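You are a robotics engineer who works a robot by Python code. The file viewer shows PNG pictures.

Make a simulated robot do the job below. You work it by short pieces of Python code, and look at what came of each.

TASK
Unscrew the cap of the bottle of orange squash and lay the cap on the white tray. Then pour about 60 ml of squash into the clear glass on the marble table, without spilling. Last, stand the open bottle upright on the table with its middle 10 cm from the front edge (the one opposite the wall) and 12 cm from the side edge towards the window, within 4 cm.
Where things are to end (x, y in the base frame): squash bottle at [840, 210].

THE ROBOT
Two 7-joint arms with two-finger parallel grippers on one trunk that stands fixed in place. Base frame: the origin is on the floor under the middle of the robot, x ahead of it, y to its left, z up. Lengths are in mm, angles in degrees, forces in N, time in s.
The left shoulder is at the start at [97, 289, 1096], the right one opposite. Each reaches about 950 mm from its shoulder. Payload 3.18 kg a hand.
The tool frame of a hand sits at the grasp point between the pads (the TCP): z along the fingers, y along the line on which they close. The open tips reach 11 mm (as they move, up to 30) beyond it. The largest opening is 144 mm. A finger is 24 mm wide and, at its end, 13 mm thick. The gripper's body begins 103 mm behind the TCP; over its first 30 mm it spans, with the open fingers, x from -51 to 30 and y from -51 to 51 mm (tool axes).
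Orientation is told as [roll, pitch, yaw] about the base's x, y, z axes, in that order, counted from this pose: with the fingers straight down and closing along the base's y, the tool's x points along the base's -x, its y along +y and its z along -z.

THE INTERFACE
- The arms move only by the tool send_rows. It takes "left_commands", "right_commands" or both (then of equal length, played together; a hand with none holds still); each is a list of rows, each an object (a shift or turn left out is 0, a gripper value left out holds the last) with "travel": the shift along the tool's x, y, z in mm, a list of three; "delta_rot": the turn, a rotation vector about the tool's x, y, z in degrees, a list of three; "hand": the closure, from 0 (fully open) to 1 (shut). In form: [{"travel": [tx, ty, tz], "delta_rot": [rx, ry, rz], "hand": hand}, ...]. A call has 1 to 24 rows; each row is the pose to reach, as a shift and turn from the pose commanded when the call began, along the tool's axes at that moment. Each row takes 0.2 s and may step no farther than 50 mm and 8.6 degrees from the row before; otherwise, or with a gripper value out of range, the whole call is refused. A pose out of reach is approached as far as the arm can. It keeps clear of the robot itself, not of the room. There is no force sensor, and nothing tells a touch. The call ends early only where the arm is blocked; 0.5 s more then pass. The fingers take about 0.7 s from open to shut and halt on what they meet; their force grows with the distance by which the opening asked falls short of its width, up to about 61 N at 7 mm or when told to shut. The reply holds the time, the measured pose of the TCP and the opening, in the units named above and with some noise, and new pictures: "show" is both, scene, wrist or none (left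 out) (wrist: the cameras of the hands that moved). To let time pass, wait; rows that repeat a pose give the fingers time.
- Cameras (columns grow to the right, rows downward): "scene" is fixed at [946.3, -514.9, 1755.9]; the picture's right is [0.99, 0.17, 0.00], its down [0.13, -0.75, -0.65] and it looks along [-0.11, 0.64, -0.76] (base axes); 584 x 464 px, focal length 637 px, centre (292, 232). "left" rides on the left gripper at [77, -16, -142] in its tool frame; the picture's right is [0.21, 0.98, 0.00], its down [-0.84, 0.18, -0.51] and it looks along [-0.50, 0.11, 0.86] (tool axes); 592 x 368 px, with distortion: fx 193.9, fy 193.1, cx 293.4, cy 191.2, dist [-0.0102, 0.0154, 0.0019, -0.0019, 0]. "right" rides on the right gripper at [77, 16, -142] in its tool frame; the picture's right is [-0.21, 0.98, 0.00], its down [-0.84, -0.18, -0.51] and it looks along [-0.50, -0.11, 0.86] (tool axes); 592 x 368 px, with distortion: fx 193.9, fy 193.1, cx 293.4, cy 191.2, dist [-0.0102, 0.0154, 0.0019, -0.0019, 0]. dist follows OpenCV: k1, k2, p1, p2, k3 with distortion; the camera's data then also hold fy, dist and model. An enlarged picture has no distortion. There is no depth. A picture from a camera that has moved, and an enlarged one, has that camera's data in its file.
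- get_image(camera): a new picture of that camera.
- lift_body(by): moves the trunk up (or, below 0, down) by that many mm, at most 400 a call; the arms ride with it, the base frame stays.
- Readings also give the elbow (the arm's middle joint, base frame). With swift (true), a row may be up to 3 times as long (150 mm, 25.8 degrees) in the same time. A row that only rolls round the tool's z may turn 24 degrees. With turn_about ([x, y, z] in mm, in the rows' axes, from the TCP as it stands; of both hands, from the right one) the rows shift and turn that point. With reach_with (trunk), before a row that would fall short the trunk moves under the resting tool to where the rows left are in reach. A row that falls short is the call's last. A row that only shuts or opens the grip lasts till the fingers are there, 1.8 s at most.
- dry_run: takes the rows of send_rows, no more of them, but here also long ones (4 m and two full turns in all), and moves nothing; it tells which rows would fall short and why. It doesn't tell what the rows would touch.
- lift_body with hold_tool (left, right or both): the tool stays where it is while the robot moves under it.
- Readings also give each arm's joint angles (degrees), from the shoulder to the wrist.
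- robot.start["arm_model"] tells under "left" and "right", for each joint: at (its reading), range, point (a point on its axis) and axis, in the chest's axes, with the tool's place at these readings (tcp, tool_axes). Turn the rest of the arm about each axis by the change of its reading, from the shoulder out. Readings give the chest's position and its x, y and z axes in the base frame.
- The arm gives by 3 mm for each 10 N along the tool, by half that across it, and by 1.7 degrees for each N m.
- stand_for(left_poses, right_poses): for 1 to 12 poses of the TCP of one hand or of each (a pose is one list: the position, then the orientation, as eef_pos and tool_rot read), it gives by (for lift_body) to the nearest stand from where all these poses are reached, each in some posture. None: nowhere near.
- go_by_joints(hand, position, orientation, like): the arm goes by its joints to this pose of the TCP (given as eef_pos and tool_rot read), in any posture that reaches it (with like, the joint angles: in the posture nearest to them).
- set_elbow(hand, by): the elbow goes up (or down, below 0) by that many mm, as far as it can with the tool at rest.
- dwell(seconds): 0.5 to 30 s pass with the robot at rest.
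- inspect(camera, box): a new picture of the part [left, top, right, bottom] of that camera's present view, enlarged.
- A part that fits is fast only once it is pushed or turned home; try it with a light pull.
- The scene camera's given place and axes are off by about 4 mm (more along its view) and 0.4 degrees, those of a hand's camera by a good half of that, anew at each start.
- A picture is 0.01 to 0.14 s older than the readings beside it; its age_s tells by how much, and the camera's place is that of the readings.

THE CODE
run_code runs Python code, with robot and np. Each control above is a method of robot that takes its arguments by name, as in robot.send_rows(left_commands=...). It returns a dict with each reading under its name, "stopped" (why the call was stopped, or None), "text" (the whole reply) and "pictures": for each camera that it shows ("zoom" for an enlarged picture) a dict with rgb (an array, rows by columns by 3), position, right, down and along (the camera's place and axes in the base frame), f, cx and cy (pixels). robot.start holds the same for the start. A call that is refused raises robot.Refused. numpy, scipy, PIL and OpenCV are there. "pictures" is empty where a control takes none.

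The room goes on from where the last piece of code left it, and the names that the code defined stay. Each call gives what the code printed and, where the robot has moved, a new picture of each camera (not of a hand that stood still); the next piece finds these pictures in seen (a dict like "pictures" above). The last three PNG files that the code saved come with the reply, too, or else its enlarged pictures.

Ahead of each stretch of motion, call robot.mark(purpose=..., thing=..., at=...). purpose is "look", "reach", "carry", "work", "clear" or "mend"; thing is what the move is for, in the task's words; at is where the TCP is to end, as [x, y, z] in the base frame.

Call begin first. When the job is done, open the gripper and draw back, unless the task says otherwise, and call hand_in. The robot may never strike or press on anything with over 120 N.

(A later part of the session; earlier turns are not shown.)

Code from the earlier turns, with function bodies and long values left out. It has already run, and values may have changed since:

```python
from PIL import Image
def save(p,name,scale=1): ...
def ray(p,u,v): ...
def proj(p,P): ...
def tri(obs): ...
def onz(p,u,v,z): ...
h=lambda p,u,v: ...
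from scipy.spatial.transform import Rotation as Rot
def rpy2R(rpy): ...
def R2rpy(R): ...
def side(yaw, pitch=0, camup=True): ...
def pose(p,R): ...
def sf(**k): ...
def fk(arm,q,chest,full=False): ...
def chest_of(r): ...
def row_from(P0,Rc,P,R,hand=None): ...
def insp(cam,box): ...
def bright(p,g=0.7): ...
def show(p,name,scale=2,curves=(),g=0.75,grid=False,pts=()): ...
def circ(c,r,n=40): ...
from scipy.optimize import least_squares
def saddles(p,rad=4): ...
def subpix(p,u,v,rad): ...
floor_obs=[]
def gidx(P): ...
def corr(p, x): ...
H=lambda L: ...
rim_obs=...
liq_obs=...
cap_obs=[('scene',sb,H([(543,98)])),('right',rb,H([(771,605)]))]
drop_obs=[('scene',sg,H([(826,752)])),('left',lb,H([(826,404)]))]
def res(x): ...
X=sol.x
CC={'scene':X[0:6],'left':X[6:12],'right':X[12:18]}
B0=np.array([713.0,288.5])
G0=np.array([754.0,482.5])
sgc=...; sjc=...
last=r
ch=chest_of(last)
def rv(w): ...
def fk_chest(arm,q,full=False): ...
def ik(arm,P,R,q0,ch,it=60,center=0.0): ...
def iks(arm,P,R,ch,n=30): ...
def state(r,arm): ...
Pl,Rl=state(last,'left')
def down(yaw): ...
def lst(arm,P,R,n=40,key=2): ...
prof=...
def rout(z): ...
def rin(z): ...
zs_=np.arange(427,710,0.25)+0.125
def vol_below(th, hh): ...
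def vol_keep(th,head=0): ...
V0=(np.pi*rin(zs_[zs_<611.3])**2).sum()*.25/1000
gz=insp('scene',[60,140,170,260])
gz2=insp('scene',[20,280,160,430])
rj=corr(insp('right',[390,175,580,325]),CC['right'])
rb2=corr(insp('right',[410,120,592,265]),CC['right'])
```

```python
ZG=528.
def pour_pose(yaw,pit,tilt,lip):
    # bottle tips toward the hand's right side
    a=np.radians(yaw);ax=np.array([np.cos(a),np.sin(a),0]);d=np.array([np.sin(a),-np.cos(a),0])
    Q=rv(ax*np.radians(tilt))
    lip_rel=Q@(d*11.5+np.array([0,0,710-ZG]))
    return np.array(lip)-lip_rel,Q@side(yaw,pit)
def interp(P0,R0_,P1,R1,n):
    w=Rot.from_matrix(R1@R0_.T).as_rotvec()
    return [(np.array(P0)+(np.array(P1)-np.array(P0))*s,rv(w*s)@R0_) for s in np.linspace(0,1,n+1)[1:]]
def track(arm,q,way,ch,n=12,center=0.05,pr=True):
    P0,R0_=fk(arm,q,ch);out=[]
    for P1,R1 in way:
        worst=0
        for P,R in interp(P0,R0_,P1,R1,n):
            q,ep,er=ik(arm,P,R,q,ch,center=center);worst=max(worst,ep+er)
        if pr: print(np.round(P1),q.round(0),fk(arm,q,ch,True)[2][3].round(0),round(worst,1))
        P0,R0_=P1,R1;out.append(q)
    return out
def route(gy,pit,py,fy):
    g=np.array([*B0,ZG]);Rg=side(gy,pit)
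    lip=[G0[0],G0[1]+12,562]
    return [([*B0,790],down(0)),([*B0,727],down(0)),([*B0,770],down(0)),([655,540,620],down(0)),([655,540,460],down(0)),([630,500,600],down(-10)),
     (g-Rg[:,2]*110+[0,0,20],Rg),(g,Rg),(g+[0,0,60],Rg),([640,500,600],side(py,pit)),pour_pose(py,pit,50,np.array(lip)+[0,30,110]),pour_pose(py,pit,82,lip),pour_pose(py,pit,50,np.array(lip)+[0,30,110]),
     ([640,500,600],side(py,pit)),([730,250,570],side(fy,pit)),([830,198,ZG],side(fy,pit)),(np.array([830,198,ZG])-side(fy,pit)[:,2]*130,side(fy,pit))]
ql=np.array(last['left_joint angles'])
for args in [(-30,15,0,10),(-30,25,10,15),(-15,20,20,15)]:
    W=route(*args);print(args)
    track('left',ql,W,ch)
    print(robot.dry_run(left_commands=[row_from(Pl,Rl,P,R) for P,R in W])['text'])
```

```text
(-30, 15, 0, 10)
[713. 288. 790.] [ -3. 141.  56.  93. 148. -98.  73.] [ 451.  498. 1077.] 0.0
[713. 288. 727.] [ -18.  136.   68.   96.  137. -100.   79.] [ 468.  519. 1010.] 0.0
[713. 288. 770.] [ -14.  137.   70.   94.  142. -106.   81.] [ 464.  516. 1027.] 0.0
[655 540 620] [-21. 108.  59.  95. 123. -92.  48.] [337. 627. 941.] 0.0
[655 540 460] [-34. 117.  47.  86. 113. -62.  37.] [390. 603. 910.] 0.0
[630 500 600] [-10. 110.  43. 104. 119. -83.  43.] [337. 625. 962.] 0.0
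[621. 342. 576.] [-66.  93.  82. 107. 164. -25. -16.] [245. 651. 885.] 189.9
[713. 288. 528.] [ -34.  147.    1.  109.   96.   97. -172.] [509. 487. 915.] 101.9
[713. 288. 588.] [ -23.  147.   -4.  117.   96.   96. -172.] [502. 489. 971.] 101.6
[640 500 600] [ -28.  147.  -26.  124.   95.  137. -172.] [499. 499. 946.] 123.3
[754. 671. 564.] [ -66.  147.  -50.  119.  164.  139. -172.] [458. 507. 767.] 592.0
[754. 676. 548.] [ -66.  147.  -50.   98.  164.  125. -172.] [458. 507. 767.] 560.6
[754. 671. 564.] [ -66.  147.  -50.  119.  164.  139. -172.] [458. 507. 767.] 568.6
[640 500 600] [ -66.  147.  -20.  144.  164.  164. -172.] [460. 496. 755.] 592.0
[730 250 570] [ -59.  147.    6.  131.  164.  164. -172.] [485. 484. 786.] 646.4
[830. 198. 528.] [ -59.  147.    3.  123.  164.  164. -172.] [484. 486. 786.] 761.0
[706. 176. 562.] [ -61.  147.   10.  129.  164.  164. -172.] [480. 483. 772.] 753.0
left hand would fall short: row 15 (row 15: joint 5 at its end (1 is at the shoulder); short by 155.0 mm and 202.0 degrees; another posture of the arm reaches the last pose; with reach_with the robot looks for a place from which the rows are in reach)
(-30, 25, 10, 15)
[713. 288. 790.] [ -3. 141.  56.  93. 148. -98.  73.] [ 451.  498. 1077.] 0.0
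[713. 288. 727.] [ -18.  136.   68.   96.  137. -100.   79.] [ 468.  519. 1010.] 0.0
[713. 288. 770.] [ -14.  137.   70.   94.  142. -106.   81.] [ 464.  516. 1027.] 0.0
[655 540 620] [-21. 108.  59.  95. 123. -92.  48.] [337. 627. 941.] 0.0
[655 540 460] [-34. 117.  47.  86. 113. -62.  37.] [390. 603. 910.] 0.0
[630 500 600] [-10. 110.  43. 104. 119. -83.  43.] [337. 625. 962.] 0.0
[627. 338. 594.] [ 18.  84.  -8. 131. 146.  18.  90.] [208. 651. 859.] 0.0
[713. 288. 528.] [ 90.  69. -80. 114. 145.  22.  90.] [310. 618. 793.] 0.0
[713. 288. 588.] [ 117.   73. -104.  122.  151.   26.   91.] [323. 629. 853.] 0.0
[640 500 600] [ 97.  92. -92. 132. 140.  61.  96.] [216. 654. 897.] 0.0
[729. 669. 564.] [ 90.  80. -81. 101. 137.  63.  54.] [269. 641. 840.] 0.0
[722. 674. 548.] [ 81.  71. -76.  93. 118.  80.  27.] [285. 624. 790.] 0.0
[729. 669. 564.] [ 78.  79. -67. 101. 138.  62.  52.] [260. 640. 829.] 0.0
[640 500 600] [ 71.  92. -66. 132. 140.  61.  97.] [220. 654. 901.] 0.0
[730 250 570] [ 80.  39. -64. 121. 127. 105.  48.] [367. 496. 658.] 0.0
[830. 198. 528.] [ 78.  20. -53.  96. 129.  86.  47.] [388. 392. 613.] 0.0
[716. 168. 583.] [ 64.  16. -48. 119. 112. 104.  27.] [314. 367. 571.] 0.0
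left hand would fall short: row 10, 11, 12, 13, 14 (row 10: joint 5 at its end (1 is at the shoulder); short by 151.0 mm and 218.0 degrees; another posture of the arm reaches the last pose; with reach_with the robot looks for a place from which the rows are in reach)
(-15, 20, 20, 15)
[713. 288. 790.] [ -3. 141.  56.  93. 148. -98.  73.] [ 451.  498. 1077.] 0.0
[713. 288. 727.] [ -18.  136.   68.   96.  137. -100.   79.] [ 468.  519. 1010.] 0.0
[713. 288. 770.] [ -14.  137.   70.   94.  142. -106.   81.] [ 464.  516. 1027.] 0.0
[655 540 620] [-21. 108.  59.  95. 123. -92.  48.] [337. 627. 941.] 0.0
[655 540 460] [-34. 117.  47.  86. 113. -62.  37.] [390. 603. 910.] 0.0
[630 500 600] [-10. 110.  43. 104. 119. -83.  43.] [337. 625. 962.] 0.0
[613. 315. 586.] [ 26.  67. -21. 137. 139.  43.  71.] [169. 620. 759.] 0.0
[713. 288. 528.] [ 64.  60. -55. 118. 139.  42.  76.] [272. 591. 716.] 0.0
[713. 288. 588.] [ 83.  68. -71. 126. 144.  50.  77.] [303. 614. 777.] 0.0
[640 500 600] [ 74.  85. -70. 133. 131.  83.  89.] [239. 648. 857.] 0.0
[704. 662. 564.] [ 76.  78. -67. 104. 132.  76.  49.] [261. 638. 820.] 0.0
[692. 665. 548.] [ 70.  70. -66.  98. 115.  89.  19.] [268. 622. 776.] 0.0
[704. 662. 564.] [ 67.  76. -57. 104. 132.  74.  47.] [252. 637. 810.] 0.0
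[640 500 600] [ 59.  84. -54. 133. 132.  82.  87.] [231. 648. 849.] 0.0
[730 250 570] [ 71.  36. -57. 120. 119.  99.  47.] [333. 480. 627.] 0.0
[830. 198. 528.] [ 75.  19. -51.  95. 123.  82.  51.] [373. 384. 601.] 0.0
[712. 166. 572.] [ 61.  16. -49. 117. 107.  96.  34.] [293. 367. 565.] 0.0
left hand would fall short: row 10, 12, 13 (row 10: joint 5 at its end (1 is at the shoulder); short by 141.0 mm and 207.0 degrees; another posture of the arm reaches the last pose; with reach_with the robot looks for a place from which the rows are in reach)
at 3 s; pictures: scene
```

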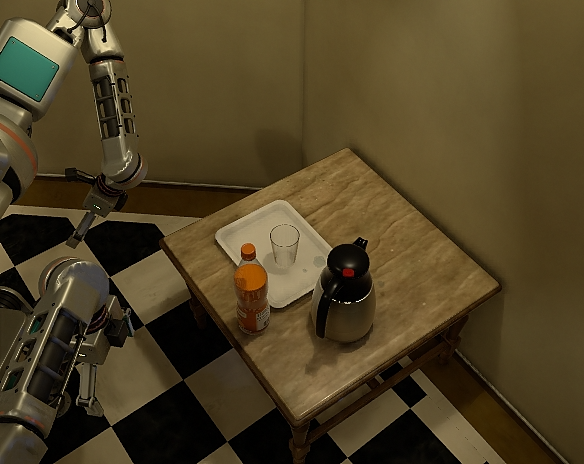

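```python
CMD={'left':state(last,'left'),'right':state(last,'right')}
def bez(pts,s):
    pts=[np.array(p,float) for p in pts]
    while len(pts)>1: pts=[a+(b-a)*s for a,b in zip(pts,pts[1:])]
    return pts[0]
def ease(s): s=np.clip(s,0,1);return s*s*(3-2*s)
def ease2(s,a=0.25):
    # trapezoid speed
    s=np.clip(s,0,1);v=1/(1-a)
    return v*s*s/(2*a) if s<a else (1-v*(1-s)**2/(2*a) if s>1-a else v*(s-a/2))
def slerp(Ra,Rb,s): return rv(Rot.from_matrix(Rb@Ra.T).as_rotvec()*s)@Ra
def Rz(d): return rv(np.array([0,0,np.radians(d)]))
def clo(w): return float(np.clip(1-w/144,0,1))
def rows(arm,path):
    P0,Rc=CMD[arm];return [row_from(P0,Rc,p[0],p[1],p[2] if len(p)>2 else None) for p in path]
def steps(arm,path):
    P0,Rc=CMD[arm];a=[];b=[]
    for p in path:
        a.append(np.linalg.norm(np.array(p[0])-P0));b.append(np.degrees(np.linalg.norm(Rot.from_matrix(Rc.T@p[1]).as_rotvec())));P0,Rc=np.array(p[0]),p[1]
    return round(max(a),1),round(max(b),1)
def dry(left=None,right=None,**k):
    a={}
    if left: a['left_commands']=rows('left',left);print('L steps',steps('left',left))
    if right: a['right_commands']=rows('right',right);print('R steps',steps('right',right))
    t=robot.dry_run(**a,**k)['text'];print(t);return t
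def go(left=None,right=None,quiet=False,**k):
    global last
    a={}
    if left: a['left_commands']=rows('left',left)
    if right: a['right_commands']=rows('right',right)
    r=robot.send_rows(**a,**k);last=r
    for arm,p in (('left',left),('right',right)):
        if p: CMD[arm]=(np.array(p[-1][0],float),p[-1][1])
    if not quiet or r['stopped']:
        print(r['text'])
        for arm in CMD:
            P,R=state(r,arm);print(arm,'err',P-CMD[arm][0],Rot.from_matrix(R@CMD[arm][1].T).as_rotvec(degrees=True))
    return r
def hand_pts(P,R,w):
    hw=w/2;tip=30-19*max(0,(hw-17)/55)**2
    L=[]
    for sg_ in (-1,1):
        for x in (-12,12):
            for z in np.linspace(tip-55,tip,5):
                L+= [(x,sg_*hw,z),(x,sg_*(hw+13+(tip-z)*0.3),z)]
            for t in (0.33,0.66): L.append((x,sg_*((hw+30)*(1-t)+51*t),(tip-55)*(1-t)-103*t))
    for x in (-51,0,30):
        for y in (-55,0,55):
            for z in (-103,-140,-180): L.append((x,y,z))
    for d in ((20,0,0),(0,30,0),(0,-30,0),(0,0,15),(20,0,-35)): L.append(np.array([77,0,-142])+d)
    for d in np.r_[np.eye(3),-np.eye(3)]: L.append(np.array([0,0,-251])+65*d)
    return np.array(P)+np.array(L,float)@R.T
JUG=np.array([921.,345])
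def obst(name):
    a=np.linspace(0,2*np.pi,36,endpoint=False);cs=np.stack([np.cos(a),np.sin(a)],1)
    if name=='bottle': return np.vstack([np.c_[B0+cs*(rout(z) if z<686 else 16),np.full(36,z)] for z in np.arange(424,713,6.)])
    if name=='glass': return np.vstack([np.c_[G0+cs*(26+11*(z-426)/107),np.full(36,z)] for z in np.linspace(426,534,18)])
    if name=='jug':
        body=np.vstack([np.c_[JUG+cs*np.interp(z,[424,520,570,640,675],[82,80,66,48,45]),np.full(36,z)] for z in np.arange(424,680,8.)])
        hd=np.array([[*(JUG+np.array([-.34,-.94])*r_+np.array([.94,-.34])*w_),z] for z in np.arange(475,650,8.) for w_ in(-13,0,13) for r_ in (np.interp(z,[475,560,610,645],[120,120,100,55]),)])
        return np.vstack([body,hd])
from scipy.spatial import cKDTree
TREES={n:cKDTree(obst(n)) for n in ('bottle','glass','jug')}
def clear(path,w=None,names=('bottle','glass','jug')):
    for p in path:
        ww=w if w is not None else 144*(1-p[2])
        H_=hand_pts(p[0],p[1],ww)
        print(np.round(p[0]),{n:int(TREES[n].query(H_)[0].min()) for n in names},'zmin',int(H_[:,2].min()))
N=22;YS=-240
RG=side(65,20);g=np.array([*B0,ZG])
Pr,Rr=CMD['right'];Pl,Rl=CMD['left']
pr_=[];pl_=[]
Wl0=Pl-251*Rl[:,2];Wl1=np.array([*B0,775+251])
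for i in range(1,N+1):
    s=ease2(i/N,0.3)
    pr_.append((bez([Pr,Pr+[50,50,-50],g-RG[:,2]*170,g],s),slerp(Rr,RG,ease2(i/(N*0.75),0.3)),0.0))
    R=slerp(Rl,down(0),ease(min(1,s/0.85)))@Rz(-YS*ease2(i/N,0.2))
    W=bez([Wl0,Wl0+[110,0,80],Wl1+[-130,50,15],Wl1],s)
    pl_.append((W+251*R[:,2],R,clo(144-84*ease(i/(N*0.7)))))
dry(pl_,pr_)
clear(pl_);clear(pr_)
print(R2rpy(pl_[-1][1]))
_=track('left',ql,[p[:2] for p in pl_[1::4]+pl_[-1:]],ch,n=6)
```

```text
L steps (np.float64(39.3), np.float64(14.2))
R steps (np.float64(32.2), np.float64(11.1))
left hand would fall short: row 16 (row 16: joint 2, 5 at its end (1 is at the shoulder); short by 21.0 mm and 245.0 degrees; another posture of the arm reaches the last pose; with reach_with the robot looks for a place from which the rows are in reach)
[269. 414. 580.] {'bottle': 260, 'glass': 333, 'jug': 418} zmin 562
[274. 414. 583.] {'bottle': 254, 'glass': 333, 'jug': 414} zmin 561
[283. 414. 589.] {'bottle': 245, 'glass': 325, 'jug': 408} zmin 560
[296. 413. 597.] {'bottle': 236, 'glass': 314, 'jug': 402} zmin 559
[313. 411. 607.] {'bottle': 229, 'glass': 307, 'jug': 398} zmin 561
[337. 408. 619.] {'bottle': 228, 'glass': 303, 'jug': 389} zmin 569
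[366. 403. 633.] {'bottle': 207, 'glass': 284, 'jug': 372} zmin 582
[397. 396. 648.] {'bottle': 191, 'glass': 268, 'jug': 362} zmin 599
[430. 388. 663.] {'bottle': 183, 'glass': 255, 'jug': 357} zmin 618
[464. 380. 679.] {'bottle': 166, 'glass': 250, 'jug': 333} zmin 637
[499. 370. 696.] {'bottle': 139, 'glass': 244, 'jug': 309} zmin 657
[533. 360. 712.] {'bottle': 111, 'glass': 244, 'jug': 290} zmin 677
[566. 349. 728.] {'bottle': 93, 'glass': 248, 'jug': 277} zmin 696
[597. 339. 743.] {'bottle': 76, 'glass': 236, 'jug': 261} zmin 713
[625. 328. 756.] {'bottle': 58, 'glass': 231, 'jug': 246} zmin 727
[649. 317. 766.] {'bottle': 47, 'glass': 233, 'jug': 218} zmin 737
[668. 308. 772.] {'bottle': 43, 'glass': 238, 'jug': 194} zmin 743
[684. 301. 775.] {'bottle': 36, 'glass': 240, 'jug': 174} zmin 746
[696. 295. 776.] {'bottle': 35, 'glass': 242, 'jug': 161} zmin 746
[705. 291. 776.] {'bottle': 36, 'glass': 244, 'jug': 152} zmin 746
[711. 289. 775.] {'bottle': 37, 'glass': 245, 'jug': 147} zmin 746
[713. 288. 775.] {'bottle': 37, 'glass': 246, 'jug': 146} zmin 746
[544. -40. 743.] {'bottle': 269, 'glass': 485, 'jug': 400} zmin 730
[546. -37. 740.] {'bottle': 265, 'glass': 481, 'jug': 394} zmin 725
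[550. -33. 736.] {'bottle': 259, 'glass': 475, 'jug': 385} zmin 716
[555. -27. 730.] {'bottle': 250, 'glass': 467, 'jug': 372} zmin 704
[562. -18. 722.] {'bottle': 240, 'glass': 457, 'jug': 356} zmin 690
[570.  -6. 712.] {'bottle': 227, 'glass': 445, 'jug': 337} zmin 674
[580.   9. 699.] {'bottle': 211, 'glass': 429, 'jug': 315} zmin 657
[590.  27. 685.] {'bottle': 196, 'glass': 412, 'jug': 293} zmin 641
[600.  46. 670.] {'bottle': 181, 'glass': 396, 'jug': 272} zmin 626
[611.  67. 654.] {'bottle': 166, 'glass': 380, 'jug': 251} zmin 613
[622.  89. 639.] {'bottle': 151, 'glass': 364, 'jug': 229} zmin 601
[632. 112. 623.] {'bottle': 136, 'glass': 346, 'jug': 208} zmin 591
[644. 136. 607.] {'bottle': 118, 'glass': 326, 'jug': 186} zmin 581
[655. 161. 592.] {'bottle': 100, 'glass': 295, 'jug': 163} zmin 571
[667. 187. 577.] {'bottle': 80, 'glass': 261, 'jug': 139} zmin 559
[678. 213. 563.] {'bottle': 60, 'glass': 229, 'jug': 116} zmin 547
[689. 236. 551.] {'bottle': 46, 'glass': 202, 'jug': 99} zmin 536
[697. 255. 543.] {'bottle': 39, 'glass': 181, 'jug': 87} zmin 527
[704. 269. 536.] {'bottle': 37, 'glass': 164, 'jug': 81} zmin 520
[709. 280. 531.] {'bottle': 37, 'glass': 153, 'jug': 77} zmin 516
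[712. 286. 529.] {'bottle': 37, 'glass': 146, 'jug': 72} zmin 513
[713. 288. 528.] {'bottle': 36, 'glass': 143, 'jug': 69} zmin 512
[  0.   0. 120.]
[274. 414. 583.] [ 21. 114. -12. 143. 125. -82.  64.] [ 295.  625. 1019.] 0.0
[337. 408. 619.] [ 23. 111.   1. 140. 137. -94.  23.] [ 288.  629. 1012.] 0.0
[464. 380. 679.] [ 13. 114.  29. 131. 143. -98. -27.] [ 321.  614. 1027.] 0.0
[597. 339. 743.] [  1. 123.  53. 117. 142. -98. -80.] [ 379.  580. 1042.] 0.0
[684. 301. 775.] [ -13.  132.   71.  101.  142. -108. -131.] [ 444.  538. 1024.] 0.0
[713. 288. 775.] [ -22.  136.   82.   94.  142. -116. -152.] [471. 522. 994.] 0.0
[713. 288. 775.] [ -24.  135.   85.   94.  142. -118. -151.] [473. 522. 986.] 0.0
at 3 s; pictures: scene
```

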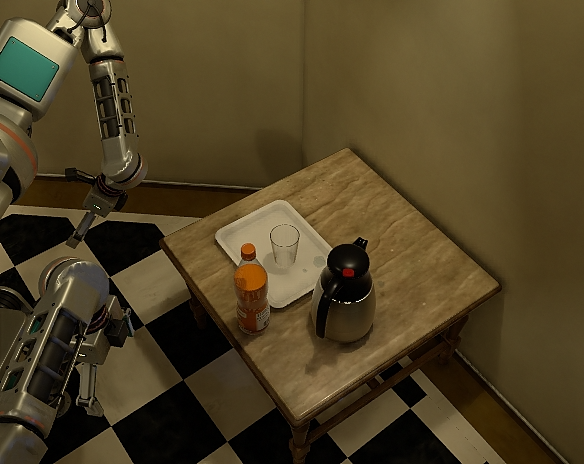

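```python
def rows(arm,path):
    P0,Rc=CMD[arm];out=[];prev=np.zeros(3)
    for p in path:
        d=row_from(P0,Rc,p[0],p[1],p[2] if len(p)>2 else None)
        w=np.array(d['delta_rot']);n=np.linalg.norm(w)
        if n>1e-6:
            c=[w+k*360*w/n for k in (-1,0,1)]
            w=min(c,key=lambda v:np.linalg.norm(v-prev))
        d['delta_rot']=[float(v) for v in w];prev=w;out.append(d)
    return out
dry(pl_,pr_)
print(rows('left',pl_)[-1])
try: dry(pl_,pr_,swift=True)
except Exception as e: print(e)
```

```text
L steps (np.float64(39.3), np.float64(14.2))
R steps (np.float64(32.2), np.float64(11.1))
every row is in reach
{'travel': [-247.13000885685105, -125.80000000000001, -419.18168939305156], 'delta_rot': [-71.4868004526742, 41.27292348485649, 221.98955441287296], 'hand': 0.5833333333333333}
L steps (np.float64(39.3), np.float64(14.2))
R steps (np.float64(32.2), np.float64(11.1))
every row is in reach
at 3 s; pictures: scene
```

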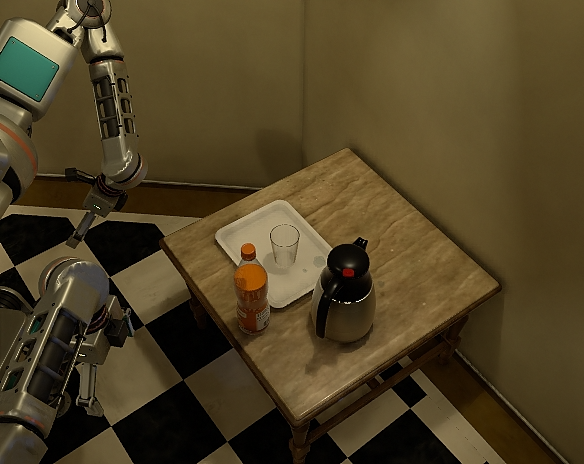

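```python
robot.mark(purpose='reach',thing='bottle of orange squash and its cap',at=[713,288.5,528])
r=go(pl_,pr_,swift=True)
```

```text
time: 7.9
left_eef_pos: [714.4, 287.3, 771.7]
left_tool_rot: [0.1, 0.0, 120.0]
left_gripper_width: 59.7
left_joint angles: [-17.3, 136.2, 75.6, 93.9, 142.1, -110.5, -156.1]
left_elbow: [470.0, 519.3, 1009.3]
right_eef_pos: [715.4, 288.0, 525.8]
right_tool_rot: [0.9, 69.8, -114.2]
right_gripper_width: 143.9
right_joint angles: [88.0, -8.0, -64.2, 65.6, -144.0, 24.5, -19.1]
right_elbow: [435.0, -207.0, 636.3]
left joints allow a turn about the tool's z of: [50.0, -350.0]
right joints allow a turn about the tool's z of: [50.0, -200.0]
trunk travel left (down, up): [-4.0, 365.0]
chest position: [190.1, 0.5, 922.7]
chest axes: [[0.6431, 0.0, -0.7657], [0.0, 1.0, 0.0], [0.7657, 0.0, 0.6431]]
left err [ 1.4 -1.2 -3.3] [-0.05  0.09 -0.  ]
right err [ 2.4 -0.5 -2.2] [-0.31 -0.2  -0.05]
at 8 s; pictures: scene, right, left
```

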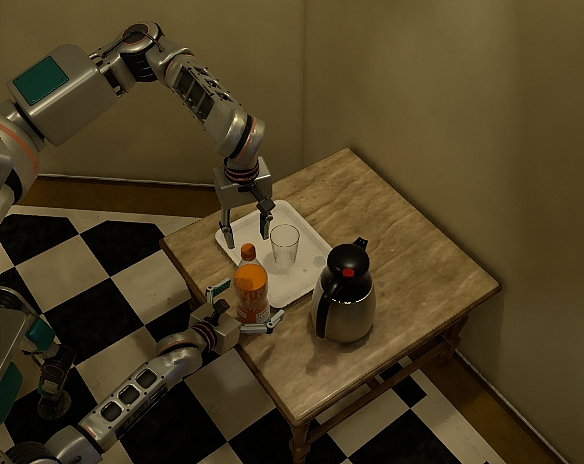

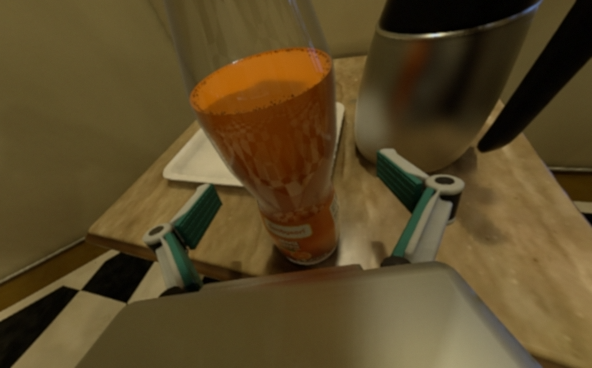

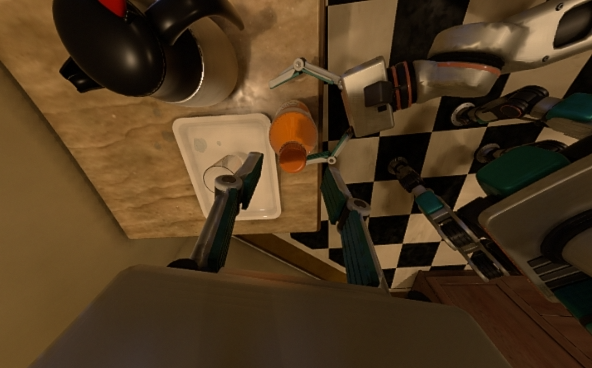

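```python
lc=corr(insp('left',[235,90,365,215]),CC['left'])
rc=corr(insp('right',[150,10,480,290]),CC['right'])
show(lc,'a.png',grid=True,curves=[circ([*B0,712],15.4),circ([*B0,611.3],36.8),circ([*B0,697],15.4,20)])
show(rc,'b.png',grid=True,curves=[circ([*B0,611.3],36.8,60),circ([*B0,430],38),circ([*B0,528],32.3)])
rj2=corr(insp('right',[340,0,592,190]),CC['right'])
show(rj2,'c.png',grid=True,curves=[obst('jug')[-66:],circ([*JUG,430],80)],g=0.6)
print(lc['position'],rc['position'])
```

```text
[766.19 232.32 913.53] [684.05 181.55 648.54]
at 8 s; pictures: a.png, b.png, c.png
```

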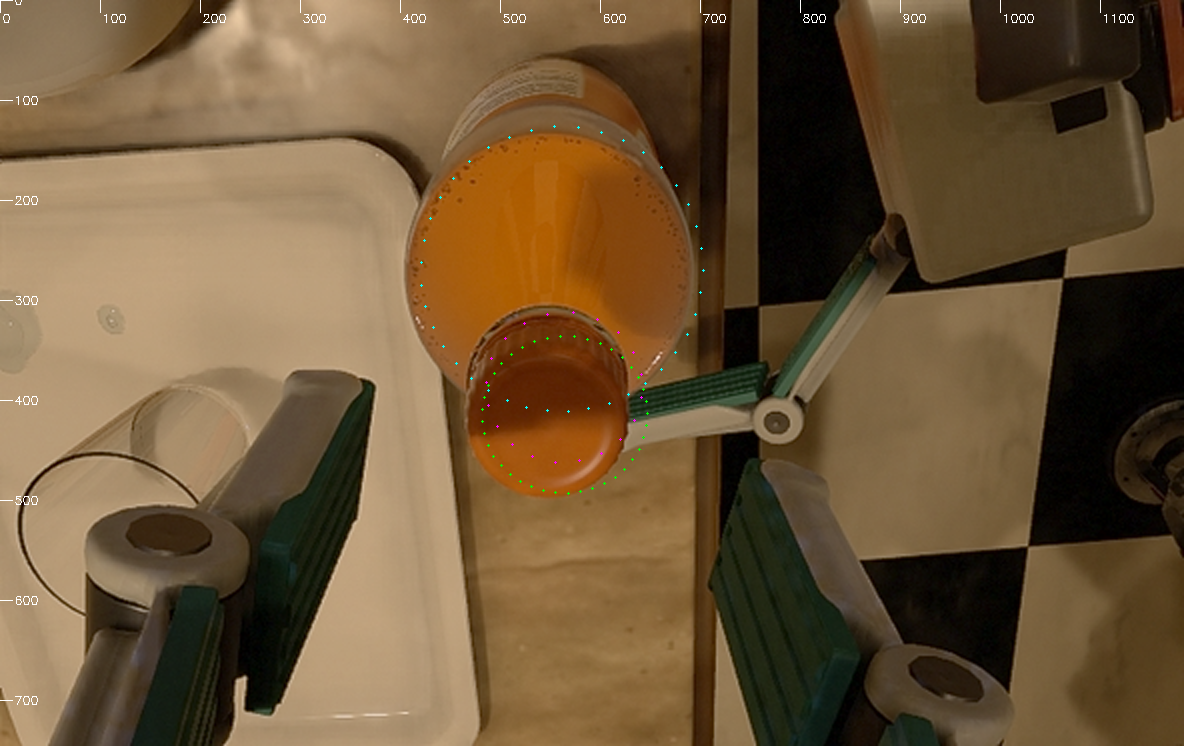

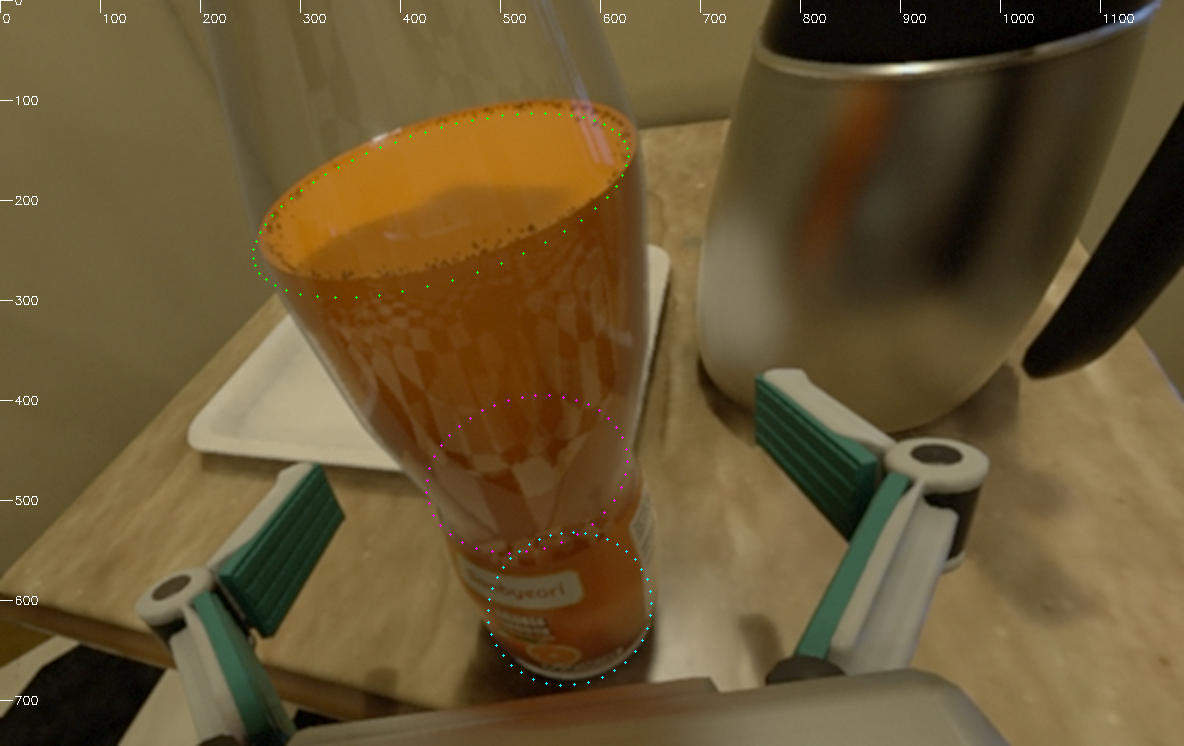

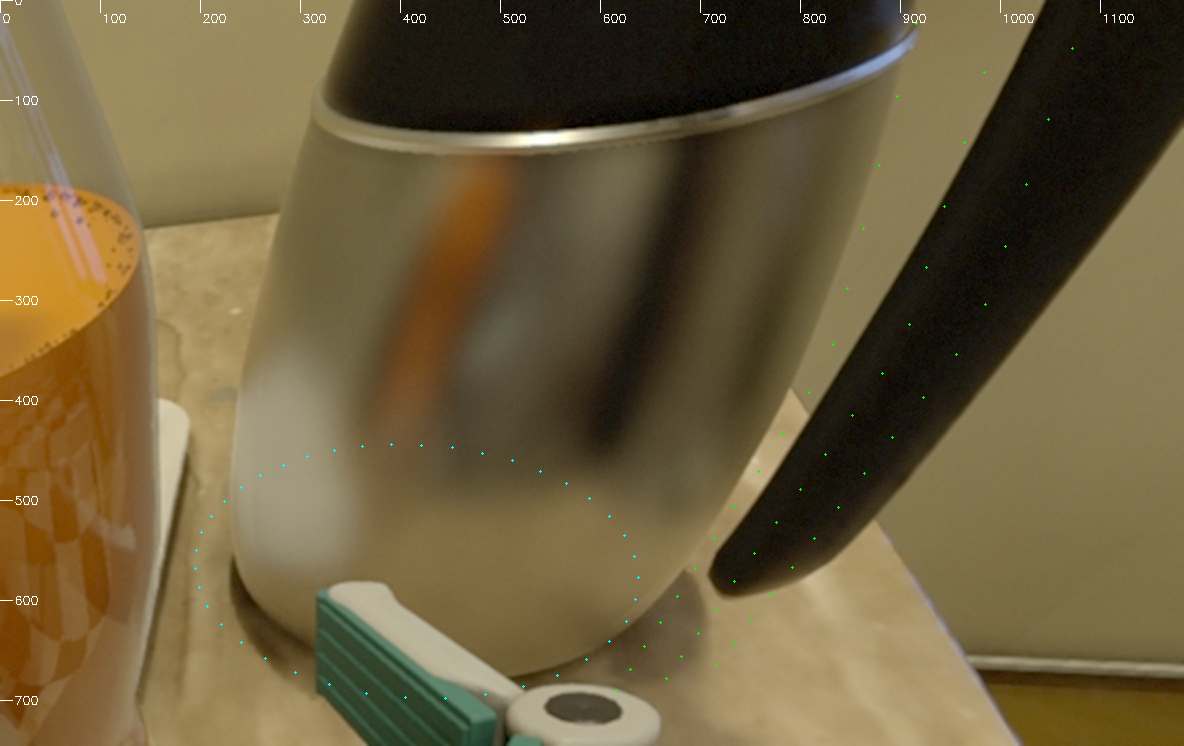

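```python
lc0=insp('left',[235,90,365,215]); rc0=insp('right',[150,10,480,290])
rd=robot.get_image(camera='scene'); print(rd['text'])
PL1,RL1=state(last,'left');PR1,RR1=state(last,'right')
print(lc0['position'],PL1+RL1@[77,-16,-142],rc0['position'],PR1+RR1@[77,16,-142])
def toolcam(p,P,R):
    q=dict(p);q['position']=R.T@(p['position']-P)
    for k in ('right','down','along'): q[k]=R.T@p[k]
    return q
lt=toolcam(lc0,PL1,RL1);rt=toolcam(rc0,PR1,RR1);print(lt['position'],lt['along'],rt['position'],rt['along'])
fo=[]
for u,v in H([(760,305),(1062,279),(1029,545)]):
    q=subpix(lc0,u,v,6);fo.append(('left1',lc0,q,np.round(gidx(onz(lc0,*q,0))),1.0));print(gidx(onz(lc0,*q,0)))
rim2=rim_obs+[('left1',lc0,H([(20,525),(100,453),(195,497),(83,612)]))]
liq2=liq_obs+[('left1',lc0,H([(411,272),(552,133),(688,275)])),('right1',rc0,H([(262,240),(350,278),(480,250),(636,135),(540,100),(400,130)]))]
cap2=cap_obs+[('left1',lc0,H([(547.5,418)]))]
drop2=drop_obs+[('left1',lc0,H([(111,317)]))]
def res2(x):
    C={'scene':x[0:6],'left':x[6:12],'right':x[12:18]}
    r=[x[0:3]/np.array([3,3,6]),x[3:6]/0.3,x[6:9]/1.5,x[9:12]/0.2,x[12:15]/1.5,x[15:18]/0.2]
    N_=x[34:58].reshape(4,6);r.append(N_/np.array([.5,.5,.5,.1,.1,.1]))
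    C={'scene':C['scene'],'left':C['left']+N_[0],'right':C['right']+N_[1],'left1':C['left']+N_[2],'right1':C['right']+N_[3]}
    ox,oy,th,s=x[18:22]
    E1=s*np.array([np.cos(th),np.sin(th)]);E2=s*np.array([-np.sin(th),np.cos(th)])
    for k,p,q,ij,sg_ in floor_obs+fo:
        P=np.r_[np.array([ox,oy])+ij[0]*E1+ij[1]*E2,0]
        r.append((proj(corr(p,C[k]),P)[0]-q)/sg_)
    for obs,c in ((rim2,x[22:26]),(liq2,x[26:30])):
        for k,p,L in obs:
            pc=corr(p,C[k])
            r.append([(np.linalg.norm(onz(pc,u,v,c[2])[:2]-c[:2])-c[3])/0.5 for u,v in L])
    for k,p,L in cap2: r.append((proj(corr(p,C[k]),[x[26],x[27],x[30]])[0]-L[0])/1.5)
    for k,p,L in drop2: r.append((proj(corr(p,C[k]),x[31:34])[0]-L[0])/1.5)
    tl,tr,pw=x[58:61]
    for pt,uv in zip([(pw,-30,tl),(pw,30,tl),(-pw,-30,tl),(-pw,30,tl)],H([(374,381),(751,459),(358,518),(709,586)])):
        r.append((proj(corr(lt,x[6:12]),pt)[0]-uv)/2)
    for pt,uv in zip([(pw,-72,tr),(pw,72,tr),(-pw,-72,tr),(-pw,72,tr)],H([(320,464),(756,376),(345,516),(756,440)])):
        r.append((proj(corr(rt,x[12:18]),pt)[0]-uv)/1.5)
    r.append([(tr-11)/1,(pw-12)/1])
    return np.concatenate([np.ravel(a) for a in r])
sol=least_squares(res2,np.r_[X,np.zeros(24),29,11,12],loss='soft_l1')
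X2=sol.x;sd=np.sqrt(np.diag(np.linalg.inv(sol.jac.T@sol.jac)))
print(X2[:18].reshape(3,6));print(X2[18:34]);print(sd[18:34]);print(X2[34:58].reshape(4,6),X2[58:]);print(res2(X2)[-70:])
```

```text
taken
[765.5 230.8 913.7] [766.97 228.74 913.67] [683.4 182.3 646.8] [684.14 184.85 647.18]
[  74.48  -15.76 -142.03] [-0.5   0.1   0.86] [  75.74   16.41 -144.33] [-0.5  -0.11  0.86]
[-1.01  1.  ]
[-1.   -0.01]
[-2.01 -0.01]
[[ 2.28  0.13 -0.39 -0.2  -0.04 -0.02]
 [ 0.07  0.11 -1.08  0.06  0.01  0.01]
 [-0.38  0.29 -1.49 -0.07 -0.    0.01]]
[484.09 -28.68  -0.75 239.62 754.86 484.   533.54  36.26 713.96 289.43 611.93  36.71 712.18 810.27 463.88 427.27]
[1.1  1.25 0.   0.28 0.74 0.81 0.9  0.15 0.53 0.66 0.79 0.18 1.05 1.06 1.95 2.42]
[[-0.53  0.17  0.17 -0.04 -0.06 -0.03]
 [ 0.37 -0.14 -0.52 -0.03  0.06 -0.  ]
 [-0.19 -0.06 -0.22  0.04 -0.02  0.03]
 [-0.25  0.49  0.09 -0.01 -0.04 -0.  ]] [24.83  8.7  11.62]
[ 0.09 -0.06  0.09  0.08 -0.81  0.12  0.72 -0.17  0.49  0.28  0.89 -0.23  0.09  0.42 -0.48 -0.36 -1.   -0.01 -0.12 -0.15  1.03 -0.26  0.07  0.15
  2.67  0.54  0.76  0.95 -0.34 -0.34 -0.45 -1.16 -0.61 -0.46 -0.28  0.41 -1.93  0.45  0.23 -0.37  0.14  0.33 -0.11 -0.08  0.02  1.11  0.78 -0.17
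 -1.41 -0.63  0.5   1.46  0.46  0.32  0.72  0.   -0.31 -0.27  0.96 -0.33  0.12 -1.27 -0.55 -0.33  0.65 -0.06 -0.66  0.45 -2.3  -0.38]
at 8 s; pictures: 097_zoom.png, 098_zoom.png
```

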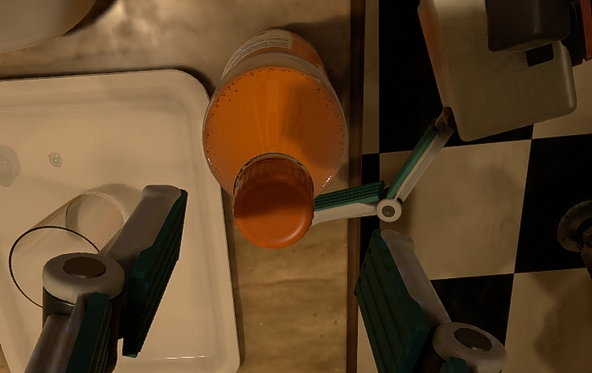

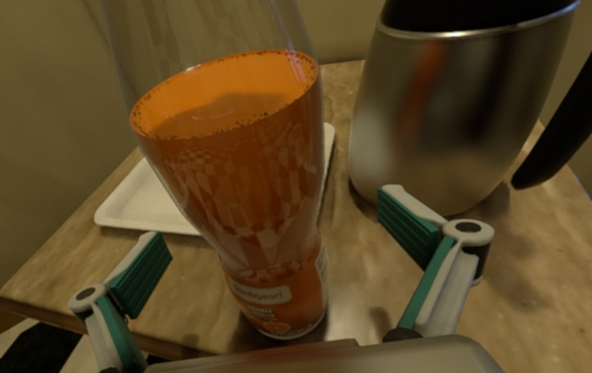

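```python
print(rd.keys())
for i in range(3):
    for c in ('left','right'):
        p=robot.get_image(camera=c)['pictures'][c];print(c,p['position'],p['along'],p['right'])
for arm in ('left','right'):
    P,R=fk(arm,last[arm+'_joint angles'],chest_of(last));print(arm,P,last[arm+'_eef_pos'],CMD[arm][0])
```

```text
dict_keys(['stopped', 'text', 'taken', 'pictures'])
left [765.5 230.8 913.7] [-0.34  0.38 -0.86] [-0.74 -0.67 -0.  ]
right [683.4 182.3 646.8] [ 0.18  0.62 -0.76] [ 0.86 -0.48 -0.19]
left [765.5 230.8 913.7] [-0.34  0.38 -0.86] [-0.74 -0.67 -0.  ]
right [683.4 182.3 646.8] [ 0.18  0.62 -0.76] [ 0.86 -0.48 -0.19]
left [765.5 230.8 913.7] [-0.34  0.38 -0.86] [-0.74 -0.67 -0.  ]
right [683.4 182.3 646.8] [ 0.18  0.62 -0.76] [ 0.86 -0.48 -0.19]
left [713.73 289.27 771.23] [714.4, 287.3, 771.7] [713.  288.5 775. ]
right [713.31 288.51 525.86] [715.4, 288.0, 525.8] [713.  288.5 528. ]
at 8 s; pictures: none, as the robot has not moved
```

```python
def nomcam(p,arm):
    s=-1 if arm=='left' else 1
    q=dict(p);q['position']=np.array([77,16*s,-142.])
    src=lt if arm=='left' else rt
    al=np.array([-0.496,-0.1065*s,0.862]);al/=np.linalg.norm(al)
    ri=np.array([-0.2094*s,0.9778,0.0]);ri-=al*(ri@al);ri/=np.linalg.norm(ri)
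    q['along'],q['right'],q['down']=al,ri,np.cross(al,ri)
    return q
ln,rn=nomcam(lc0,'left'),nomcam(rc0,'right')
def res3(x):
    r=[x[0:3]/1.5,x[3:6]/0.2,x[6:9]/1.5,x[9:12]/0.2]
    tl,tr,pw=x[12:15]
    for pt,uv in zip([(pw,-30,tl),(pw,30,tl),(-pw,-30,tl),(-pw,30,tl)],H([(374,381),(751,459),(358,518),(709,586)])):
        r.append((proj(corr(ln,x[0:6]),pt)[0]-uv)/1.5)
    for pt,uv in zip([(pw,-72,tr),(pw,72,tr),(-pw,-72,tr),(-pw,72,tr)],H([(320,464),(756,376),(345,516),(756,440)])):
        r.append((proj(corr(rn,x[6:12]),pt)[0]-uv)/1.)
    r.append([(tr-11)/1,(pw-12)/1])
    return np.concatenate([np.ravel(a) for a in r])
s3=least_squares(res3,np.r_[np.zeros(12),29,11,12]);print(s3.x,res3(s3.x))
MC={'left':s3.x[:6],'right':s3.x[6:12]}
lnc=corr(ln,MC['left']);rnc=corr(rn,MC['right'])
for z in (57,59.5,62): print(z,onz(lnc,*H([(547.5,418)])[0],z),np.linalg.norm(onz(lnc,*H([(467,420)])[0],z+2)-onz(lnc,*H([(628,415)])[0],z+2)), onz(lnc,*H([(549.5,274)])[0],z+100.3))
# bottle waist in the right hand's frame, by its two outline edges
for u,v in H([(425,480),(634,450)]):
    o,d=ray(rnc,u,v);ax=RG.T@[0,0,1];n=np.cross(d,ax);n/=np.linalg.norm(n);print(n, n@(o))
show(lnc,'a.png',curves=[circ([0,0,59.5],15.4),circ([0,0,160],36.7)])
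```

```text
[-0.29  0.87  0.51 -0.04 -0.02 -0.03  0.16  0.71  0.18 -0.05  0.01  0.04 26.71 11.09 11.59] [-0.2   0.58  0.34 -0.19 -0.08 -0.14  0.11  0.47  0.12 -0.24  0.05  0.2   0.36  0.89 -0.14  0.25 -0.62 -0.38  0.32 -0.66 -0.32 -0.98 -0.03 -0.41
  0.62  0.82 -0.18  0.85  0.09 -0.41]
57 [ 0.15 -0.65 57.  ] 29.885522673112465 [  0.66  -0.58 157.3 ]
59.5 [-0.8  -0.46 59.5 ] 30.257233155977815 [  0.03  -0.45 159.8 ]
62 [-1.75 -0.27 62.  ] 30.628943638843158 [ -0.6   -0.32 162.3 ]
[0.15 0.9  0.4 ] -31.491583263113746
[-0.05  0.99 -0.13] 30.901031880956303
at 8 s; pictures: a.png
```

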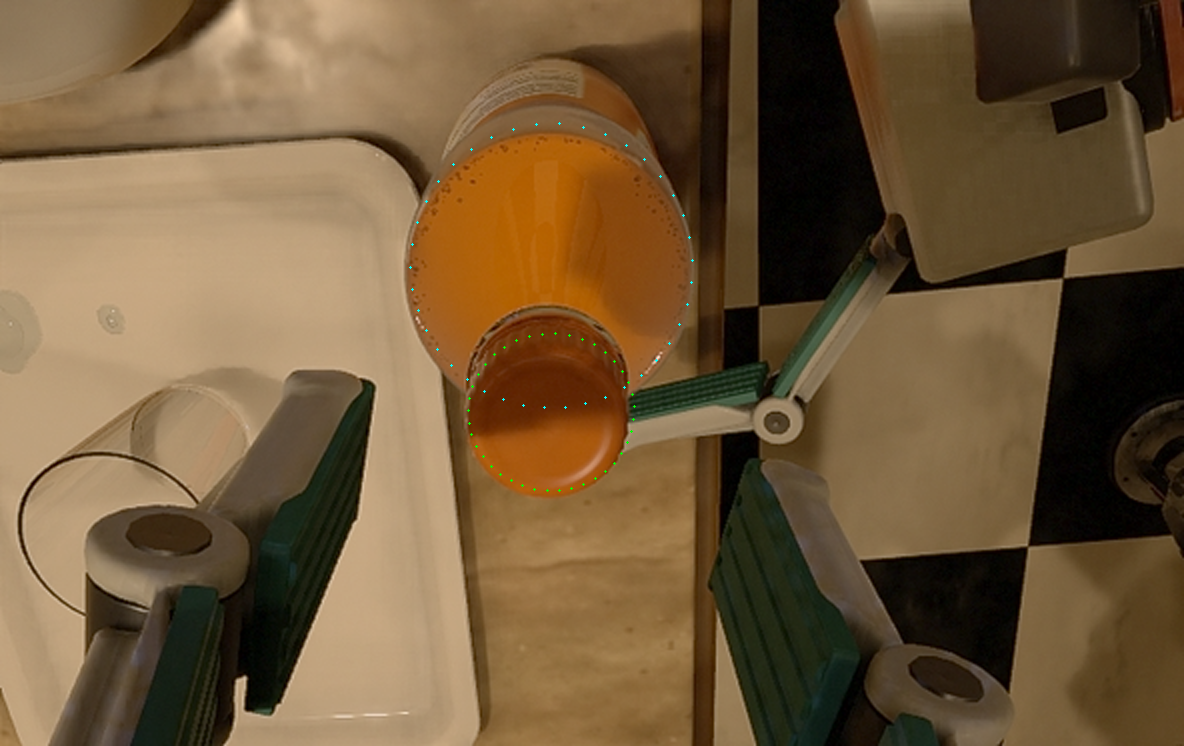

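```python
robot.mark(purpose='reach',thing='cap of the bottle',at=[713.5,289,726.5])
P0,Rc=CMD['left'];Pr,Rr=CMD['right']
d=Rc@np.array([-0.8,-0.5,45.0])
n=7
L=[(P0+d*ease(i/n),Rc,clo(60-12*i/n)) for i in range(1,n+1)]
Rt_=[(Pr,Rr,h_) for h_ in (0.2,0.38,0.48,0.56,0.65,1,1)]
r=go(L,Rt_)
lc2=insp('left',[215,80,385,235]);show(lc2,'a.png',grid=True)
s2=insp('scene',[200,205,300,290]);show(s2,'b.png',grid=True)
```

```text
time: 10.0
left_eef_pos: [714.2, 289.3, 726.2]
left_tool_rot: [0.1, -0.1, 120.0]
left_gripper_width: 48.8
left_joint angles: [-21.5, 135.3, 74.9, 95.8, 136.3, -105.4, -157.7]
left_elbow: [470.6, 522.9, 991.7]
right_eef_pos: [715.0, 288.0, 525.5]
right_tool_rot: [0.4, 69.9, -114.5]
right_gripper_width: 69.1
right_joint angles: [88.0, -7.9, -64.3, 65.5, -143.4, 24.4, -19.3]
right_elbow: [435.4, -213.1, 634.3]
left joints allow a turn about the tool's z of: [50.0, -350.0]
right joints allow a turn about the tool's z of: [50.0, -200.0]
trunk travel left (down, up): [-4.0, 365.0]
chest position: [189.9, 0.5, 922.7]
chest axes: [[0.6434, 0.0, -0.7656], [0.0, 1.0, -0.0001], [0.7656, 0.0, 0.6434]]
left err [ 1.17 -0.14 -3.8 ] [0.04 0.14 0.  ]
right err [ 2.  -0.5 -2.5] [-0.15 -0.08  0.12]
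at 10 s; pictures: scene, right, left, a.png, b.png
```

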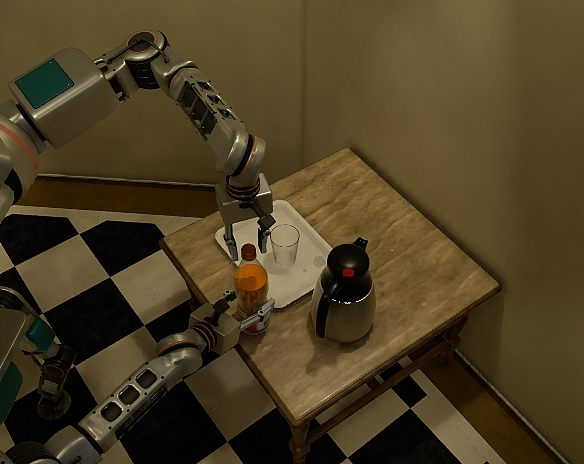

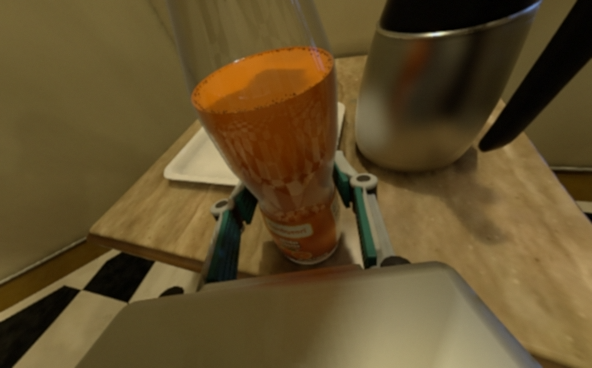

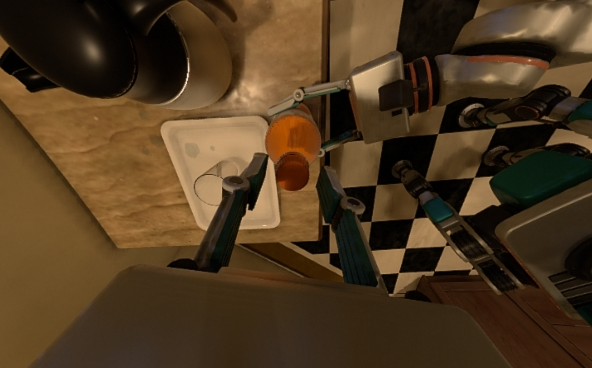

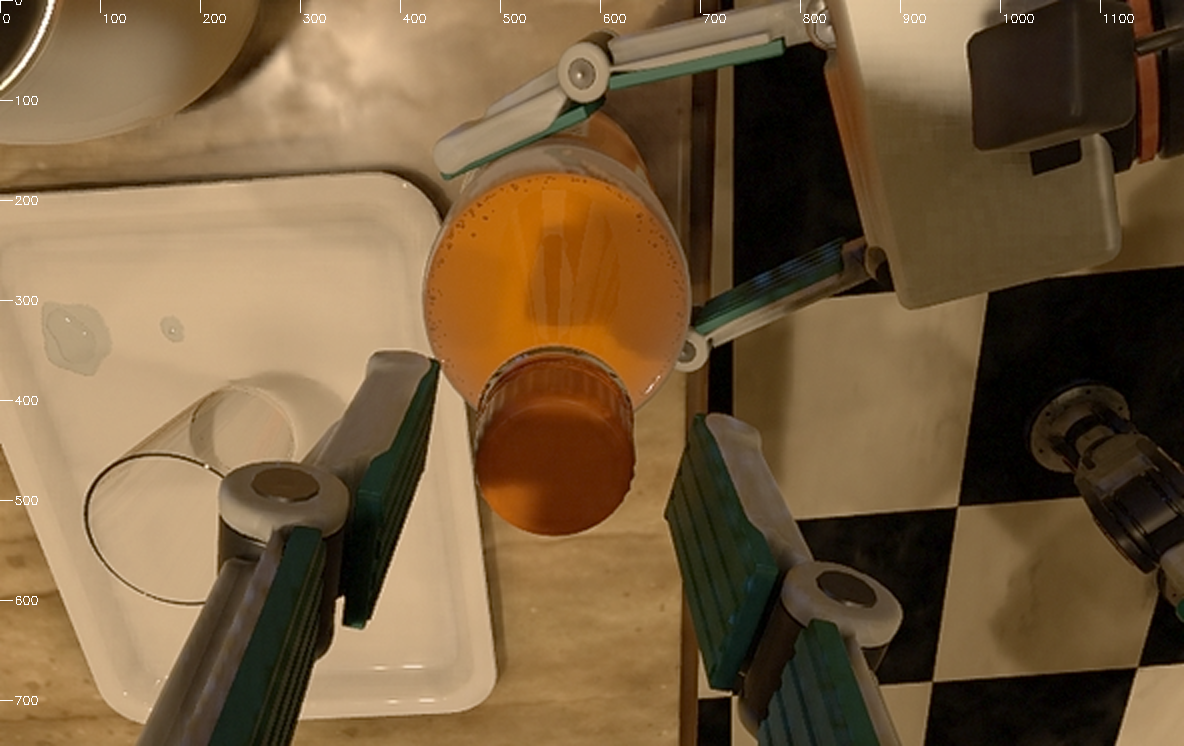

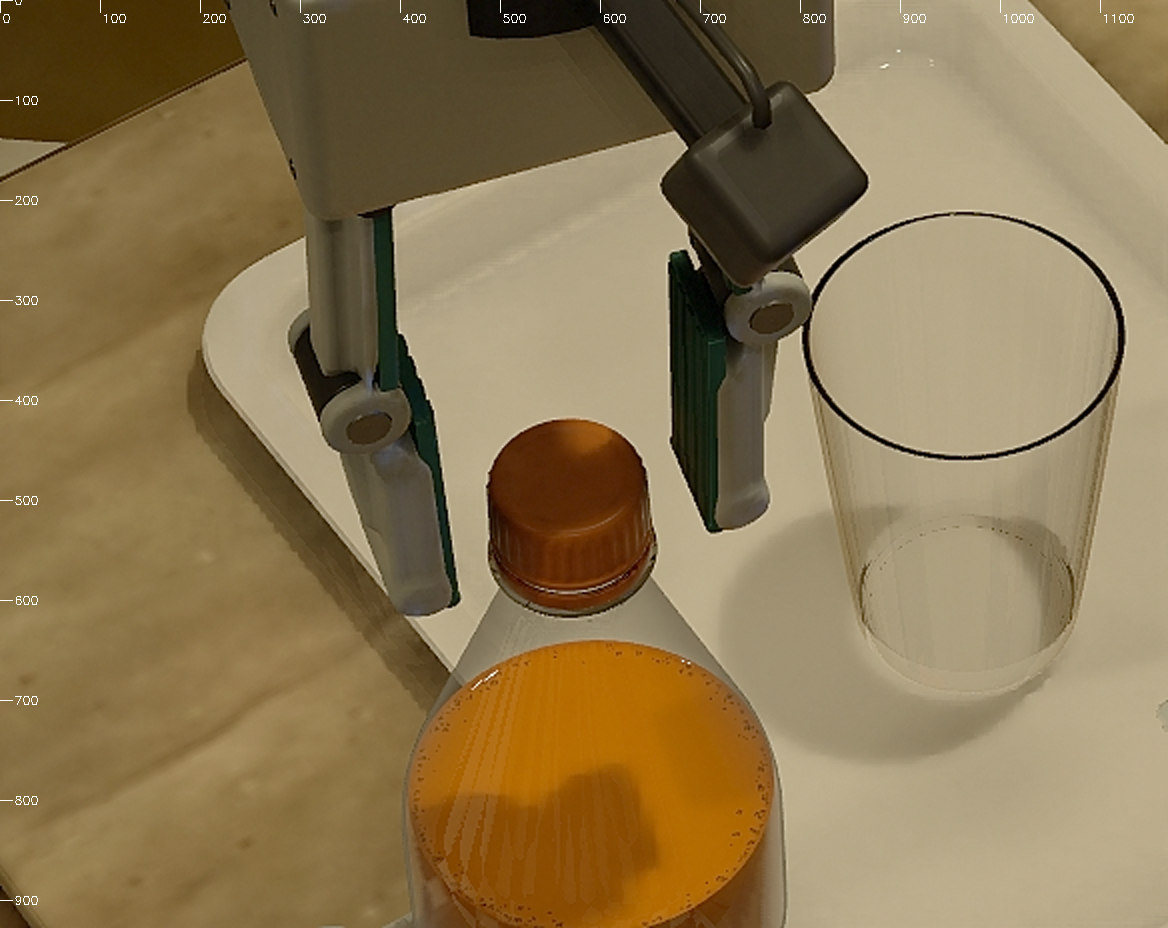

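```python
robot.mark(purpose='work',thing='cap of the bottle',at=[714,289,729])
P0,Rc=CMD['left']
r=go([(P0,Rc,1.0)],quiet=True);print(r['left_gripper_width'],r['left_eef_pos'],r['time'])
la=insp('left',[245,125,345,215]); ra=insp('right',[230,160,370,280])
n=22
L=[(P0+[0,0,2.8*ease2(i/n,0.2)],Rz(330*ease2(i/n,0.2))@Rc,1.0) for i in range(1,n+1)]
t=dry(L)
if 'every row' in t:
    try: r=go(L)
    except robot.Refused as e:
        print(e); r=go(L,swift=True)
lb_=insp('left',[245,125,345,215]);rb_=insp('right',[230,160,370,280])
Image.fromarray(np.vstack([np.hstack([bright(la),bright(lb_)]),np.hstack([bright(ra),bright(rb_)])])).save('a.png')
s3_=insp('scene',[200,205,300,290]);show(s3_,'b.png',grid=True)
```

```text
31.6 [714.3, 289.3, 726.2] 10.7
L steps (np.float64(0.2), np.float64(18.8))
every row is in reach
time: 15.7
left_eef_pos: [713.1, 289.4, 729.7]
left_tool_rot: [0.0, 0.0, 90.4]
left_gripper_width: 31.6
left_joint angles: [-5.2, 141.5, 50.3, 96.2, 141.4, -86.6, 159.7]
left_elbow: [459.2, 496.1, 1069.1]
right_eef_pos: [714.3, 288.2, 525.9]
right_tool_rot: [2.0, 70.1, -113.1]
right_gripper_width: 69.1
right_joint angles: [87.5, -7.9, -64.3, 65.2, -143.3, 23.8, -19.8]
right_elbow: [432.6, -211.8, 635.3]
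left joints allow a turn about the tool's z of: [360.0, -20.0]
trunk travel left (down, up): [-4.0, 365.0]
chest position: [190.2, 0.2, 925.4]
chest axes: [[0.6483, 0.0, -0.7614], [0.0, 1.0, 0.0], [0.7614, 0.0, 0.6483]]
left err [ 0.07 -0.04 -3.1 ] [0.  0.  0.4]
right err [ 1.3 -0.3 -2.1] [-0.19 -0.66  0.02]
at 16 s; pictures: scene, left, a.png, b.png
```

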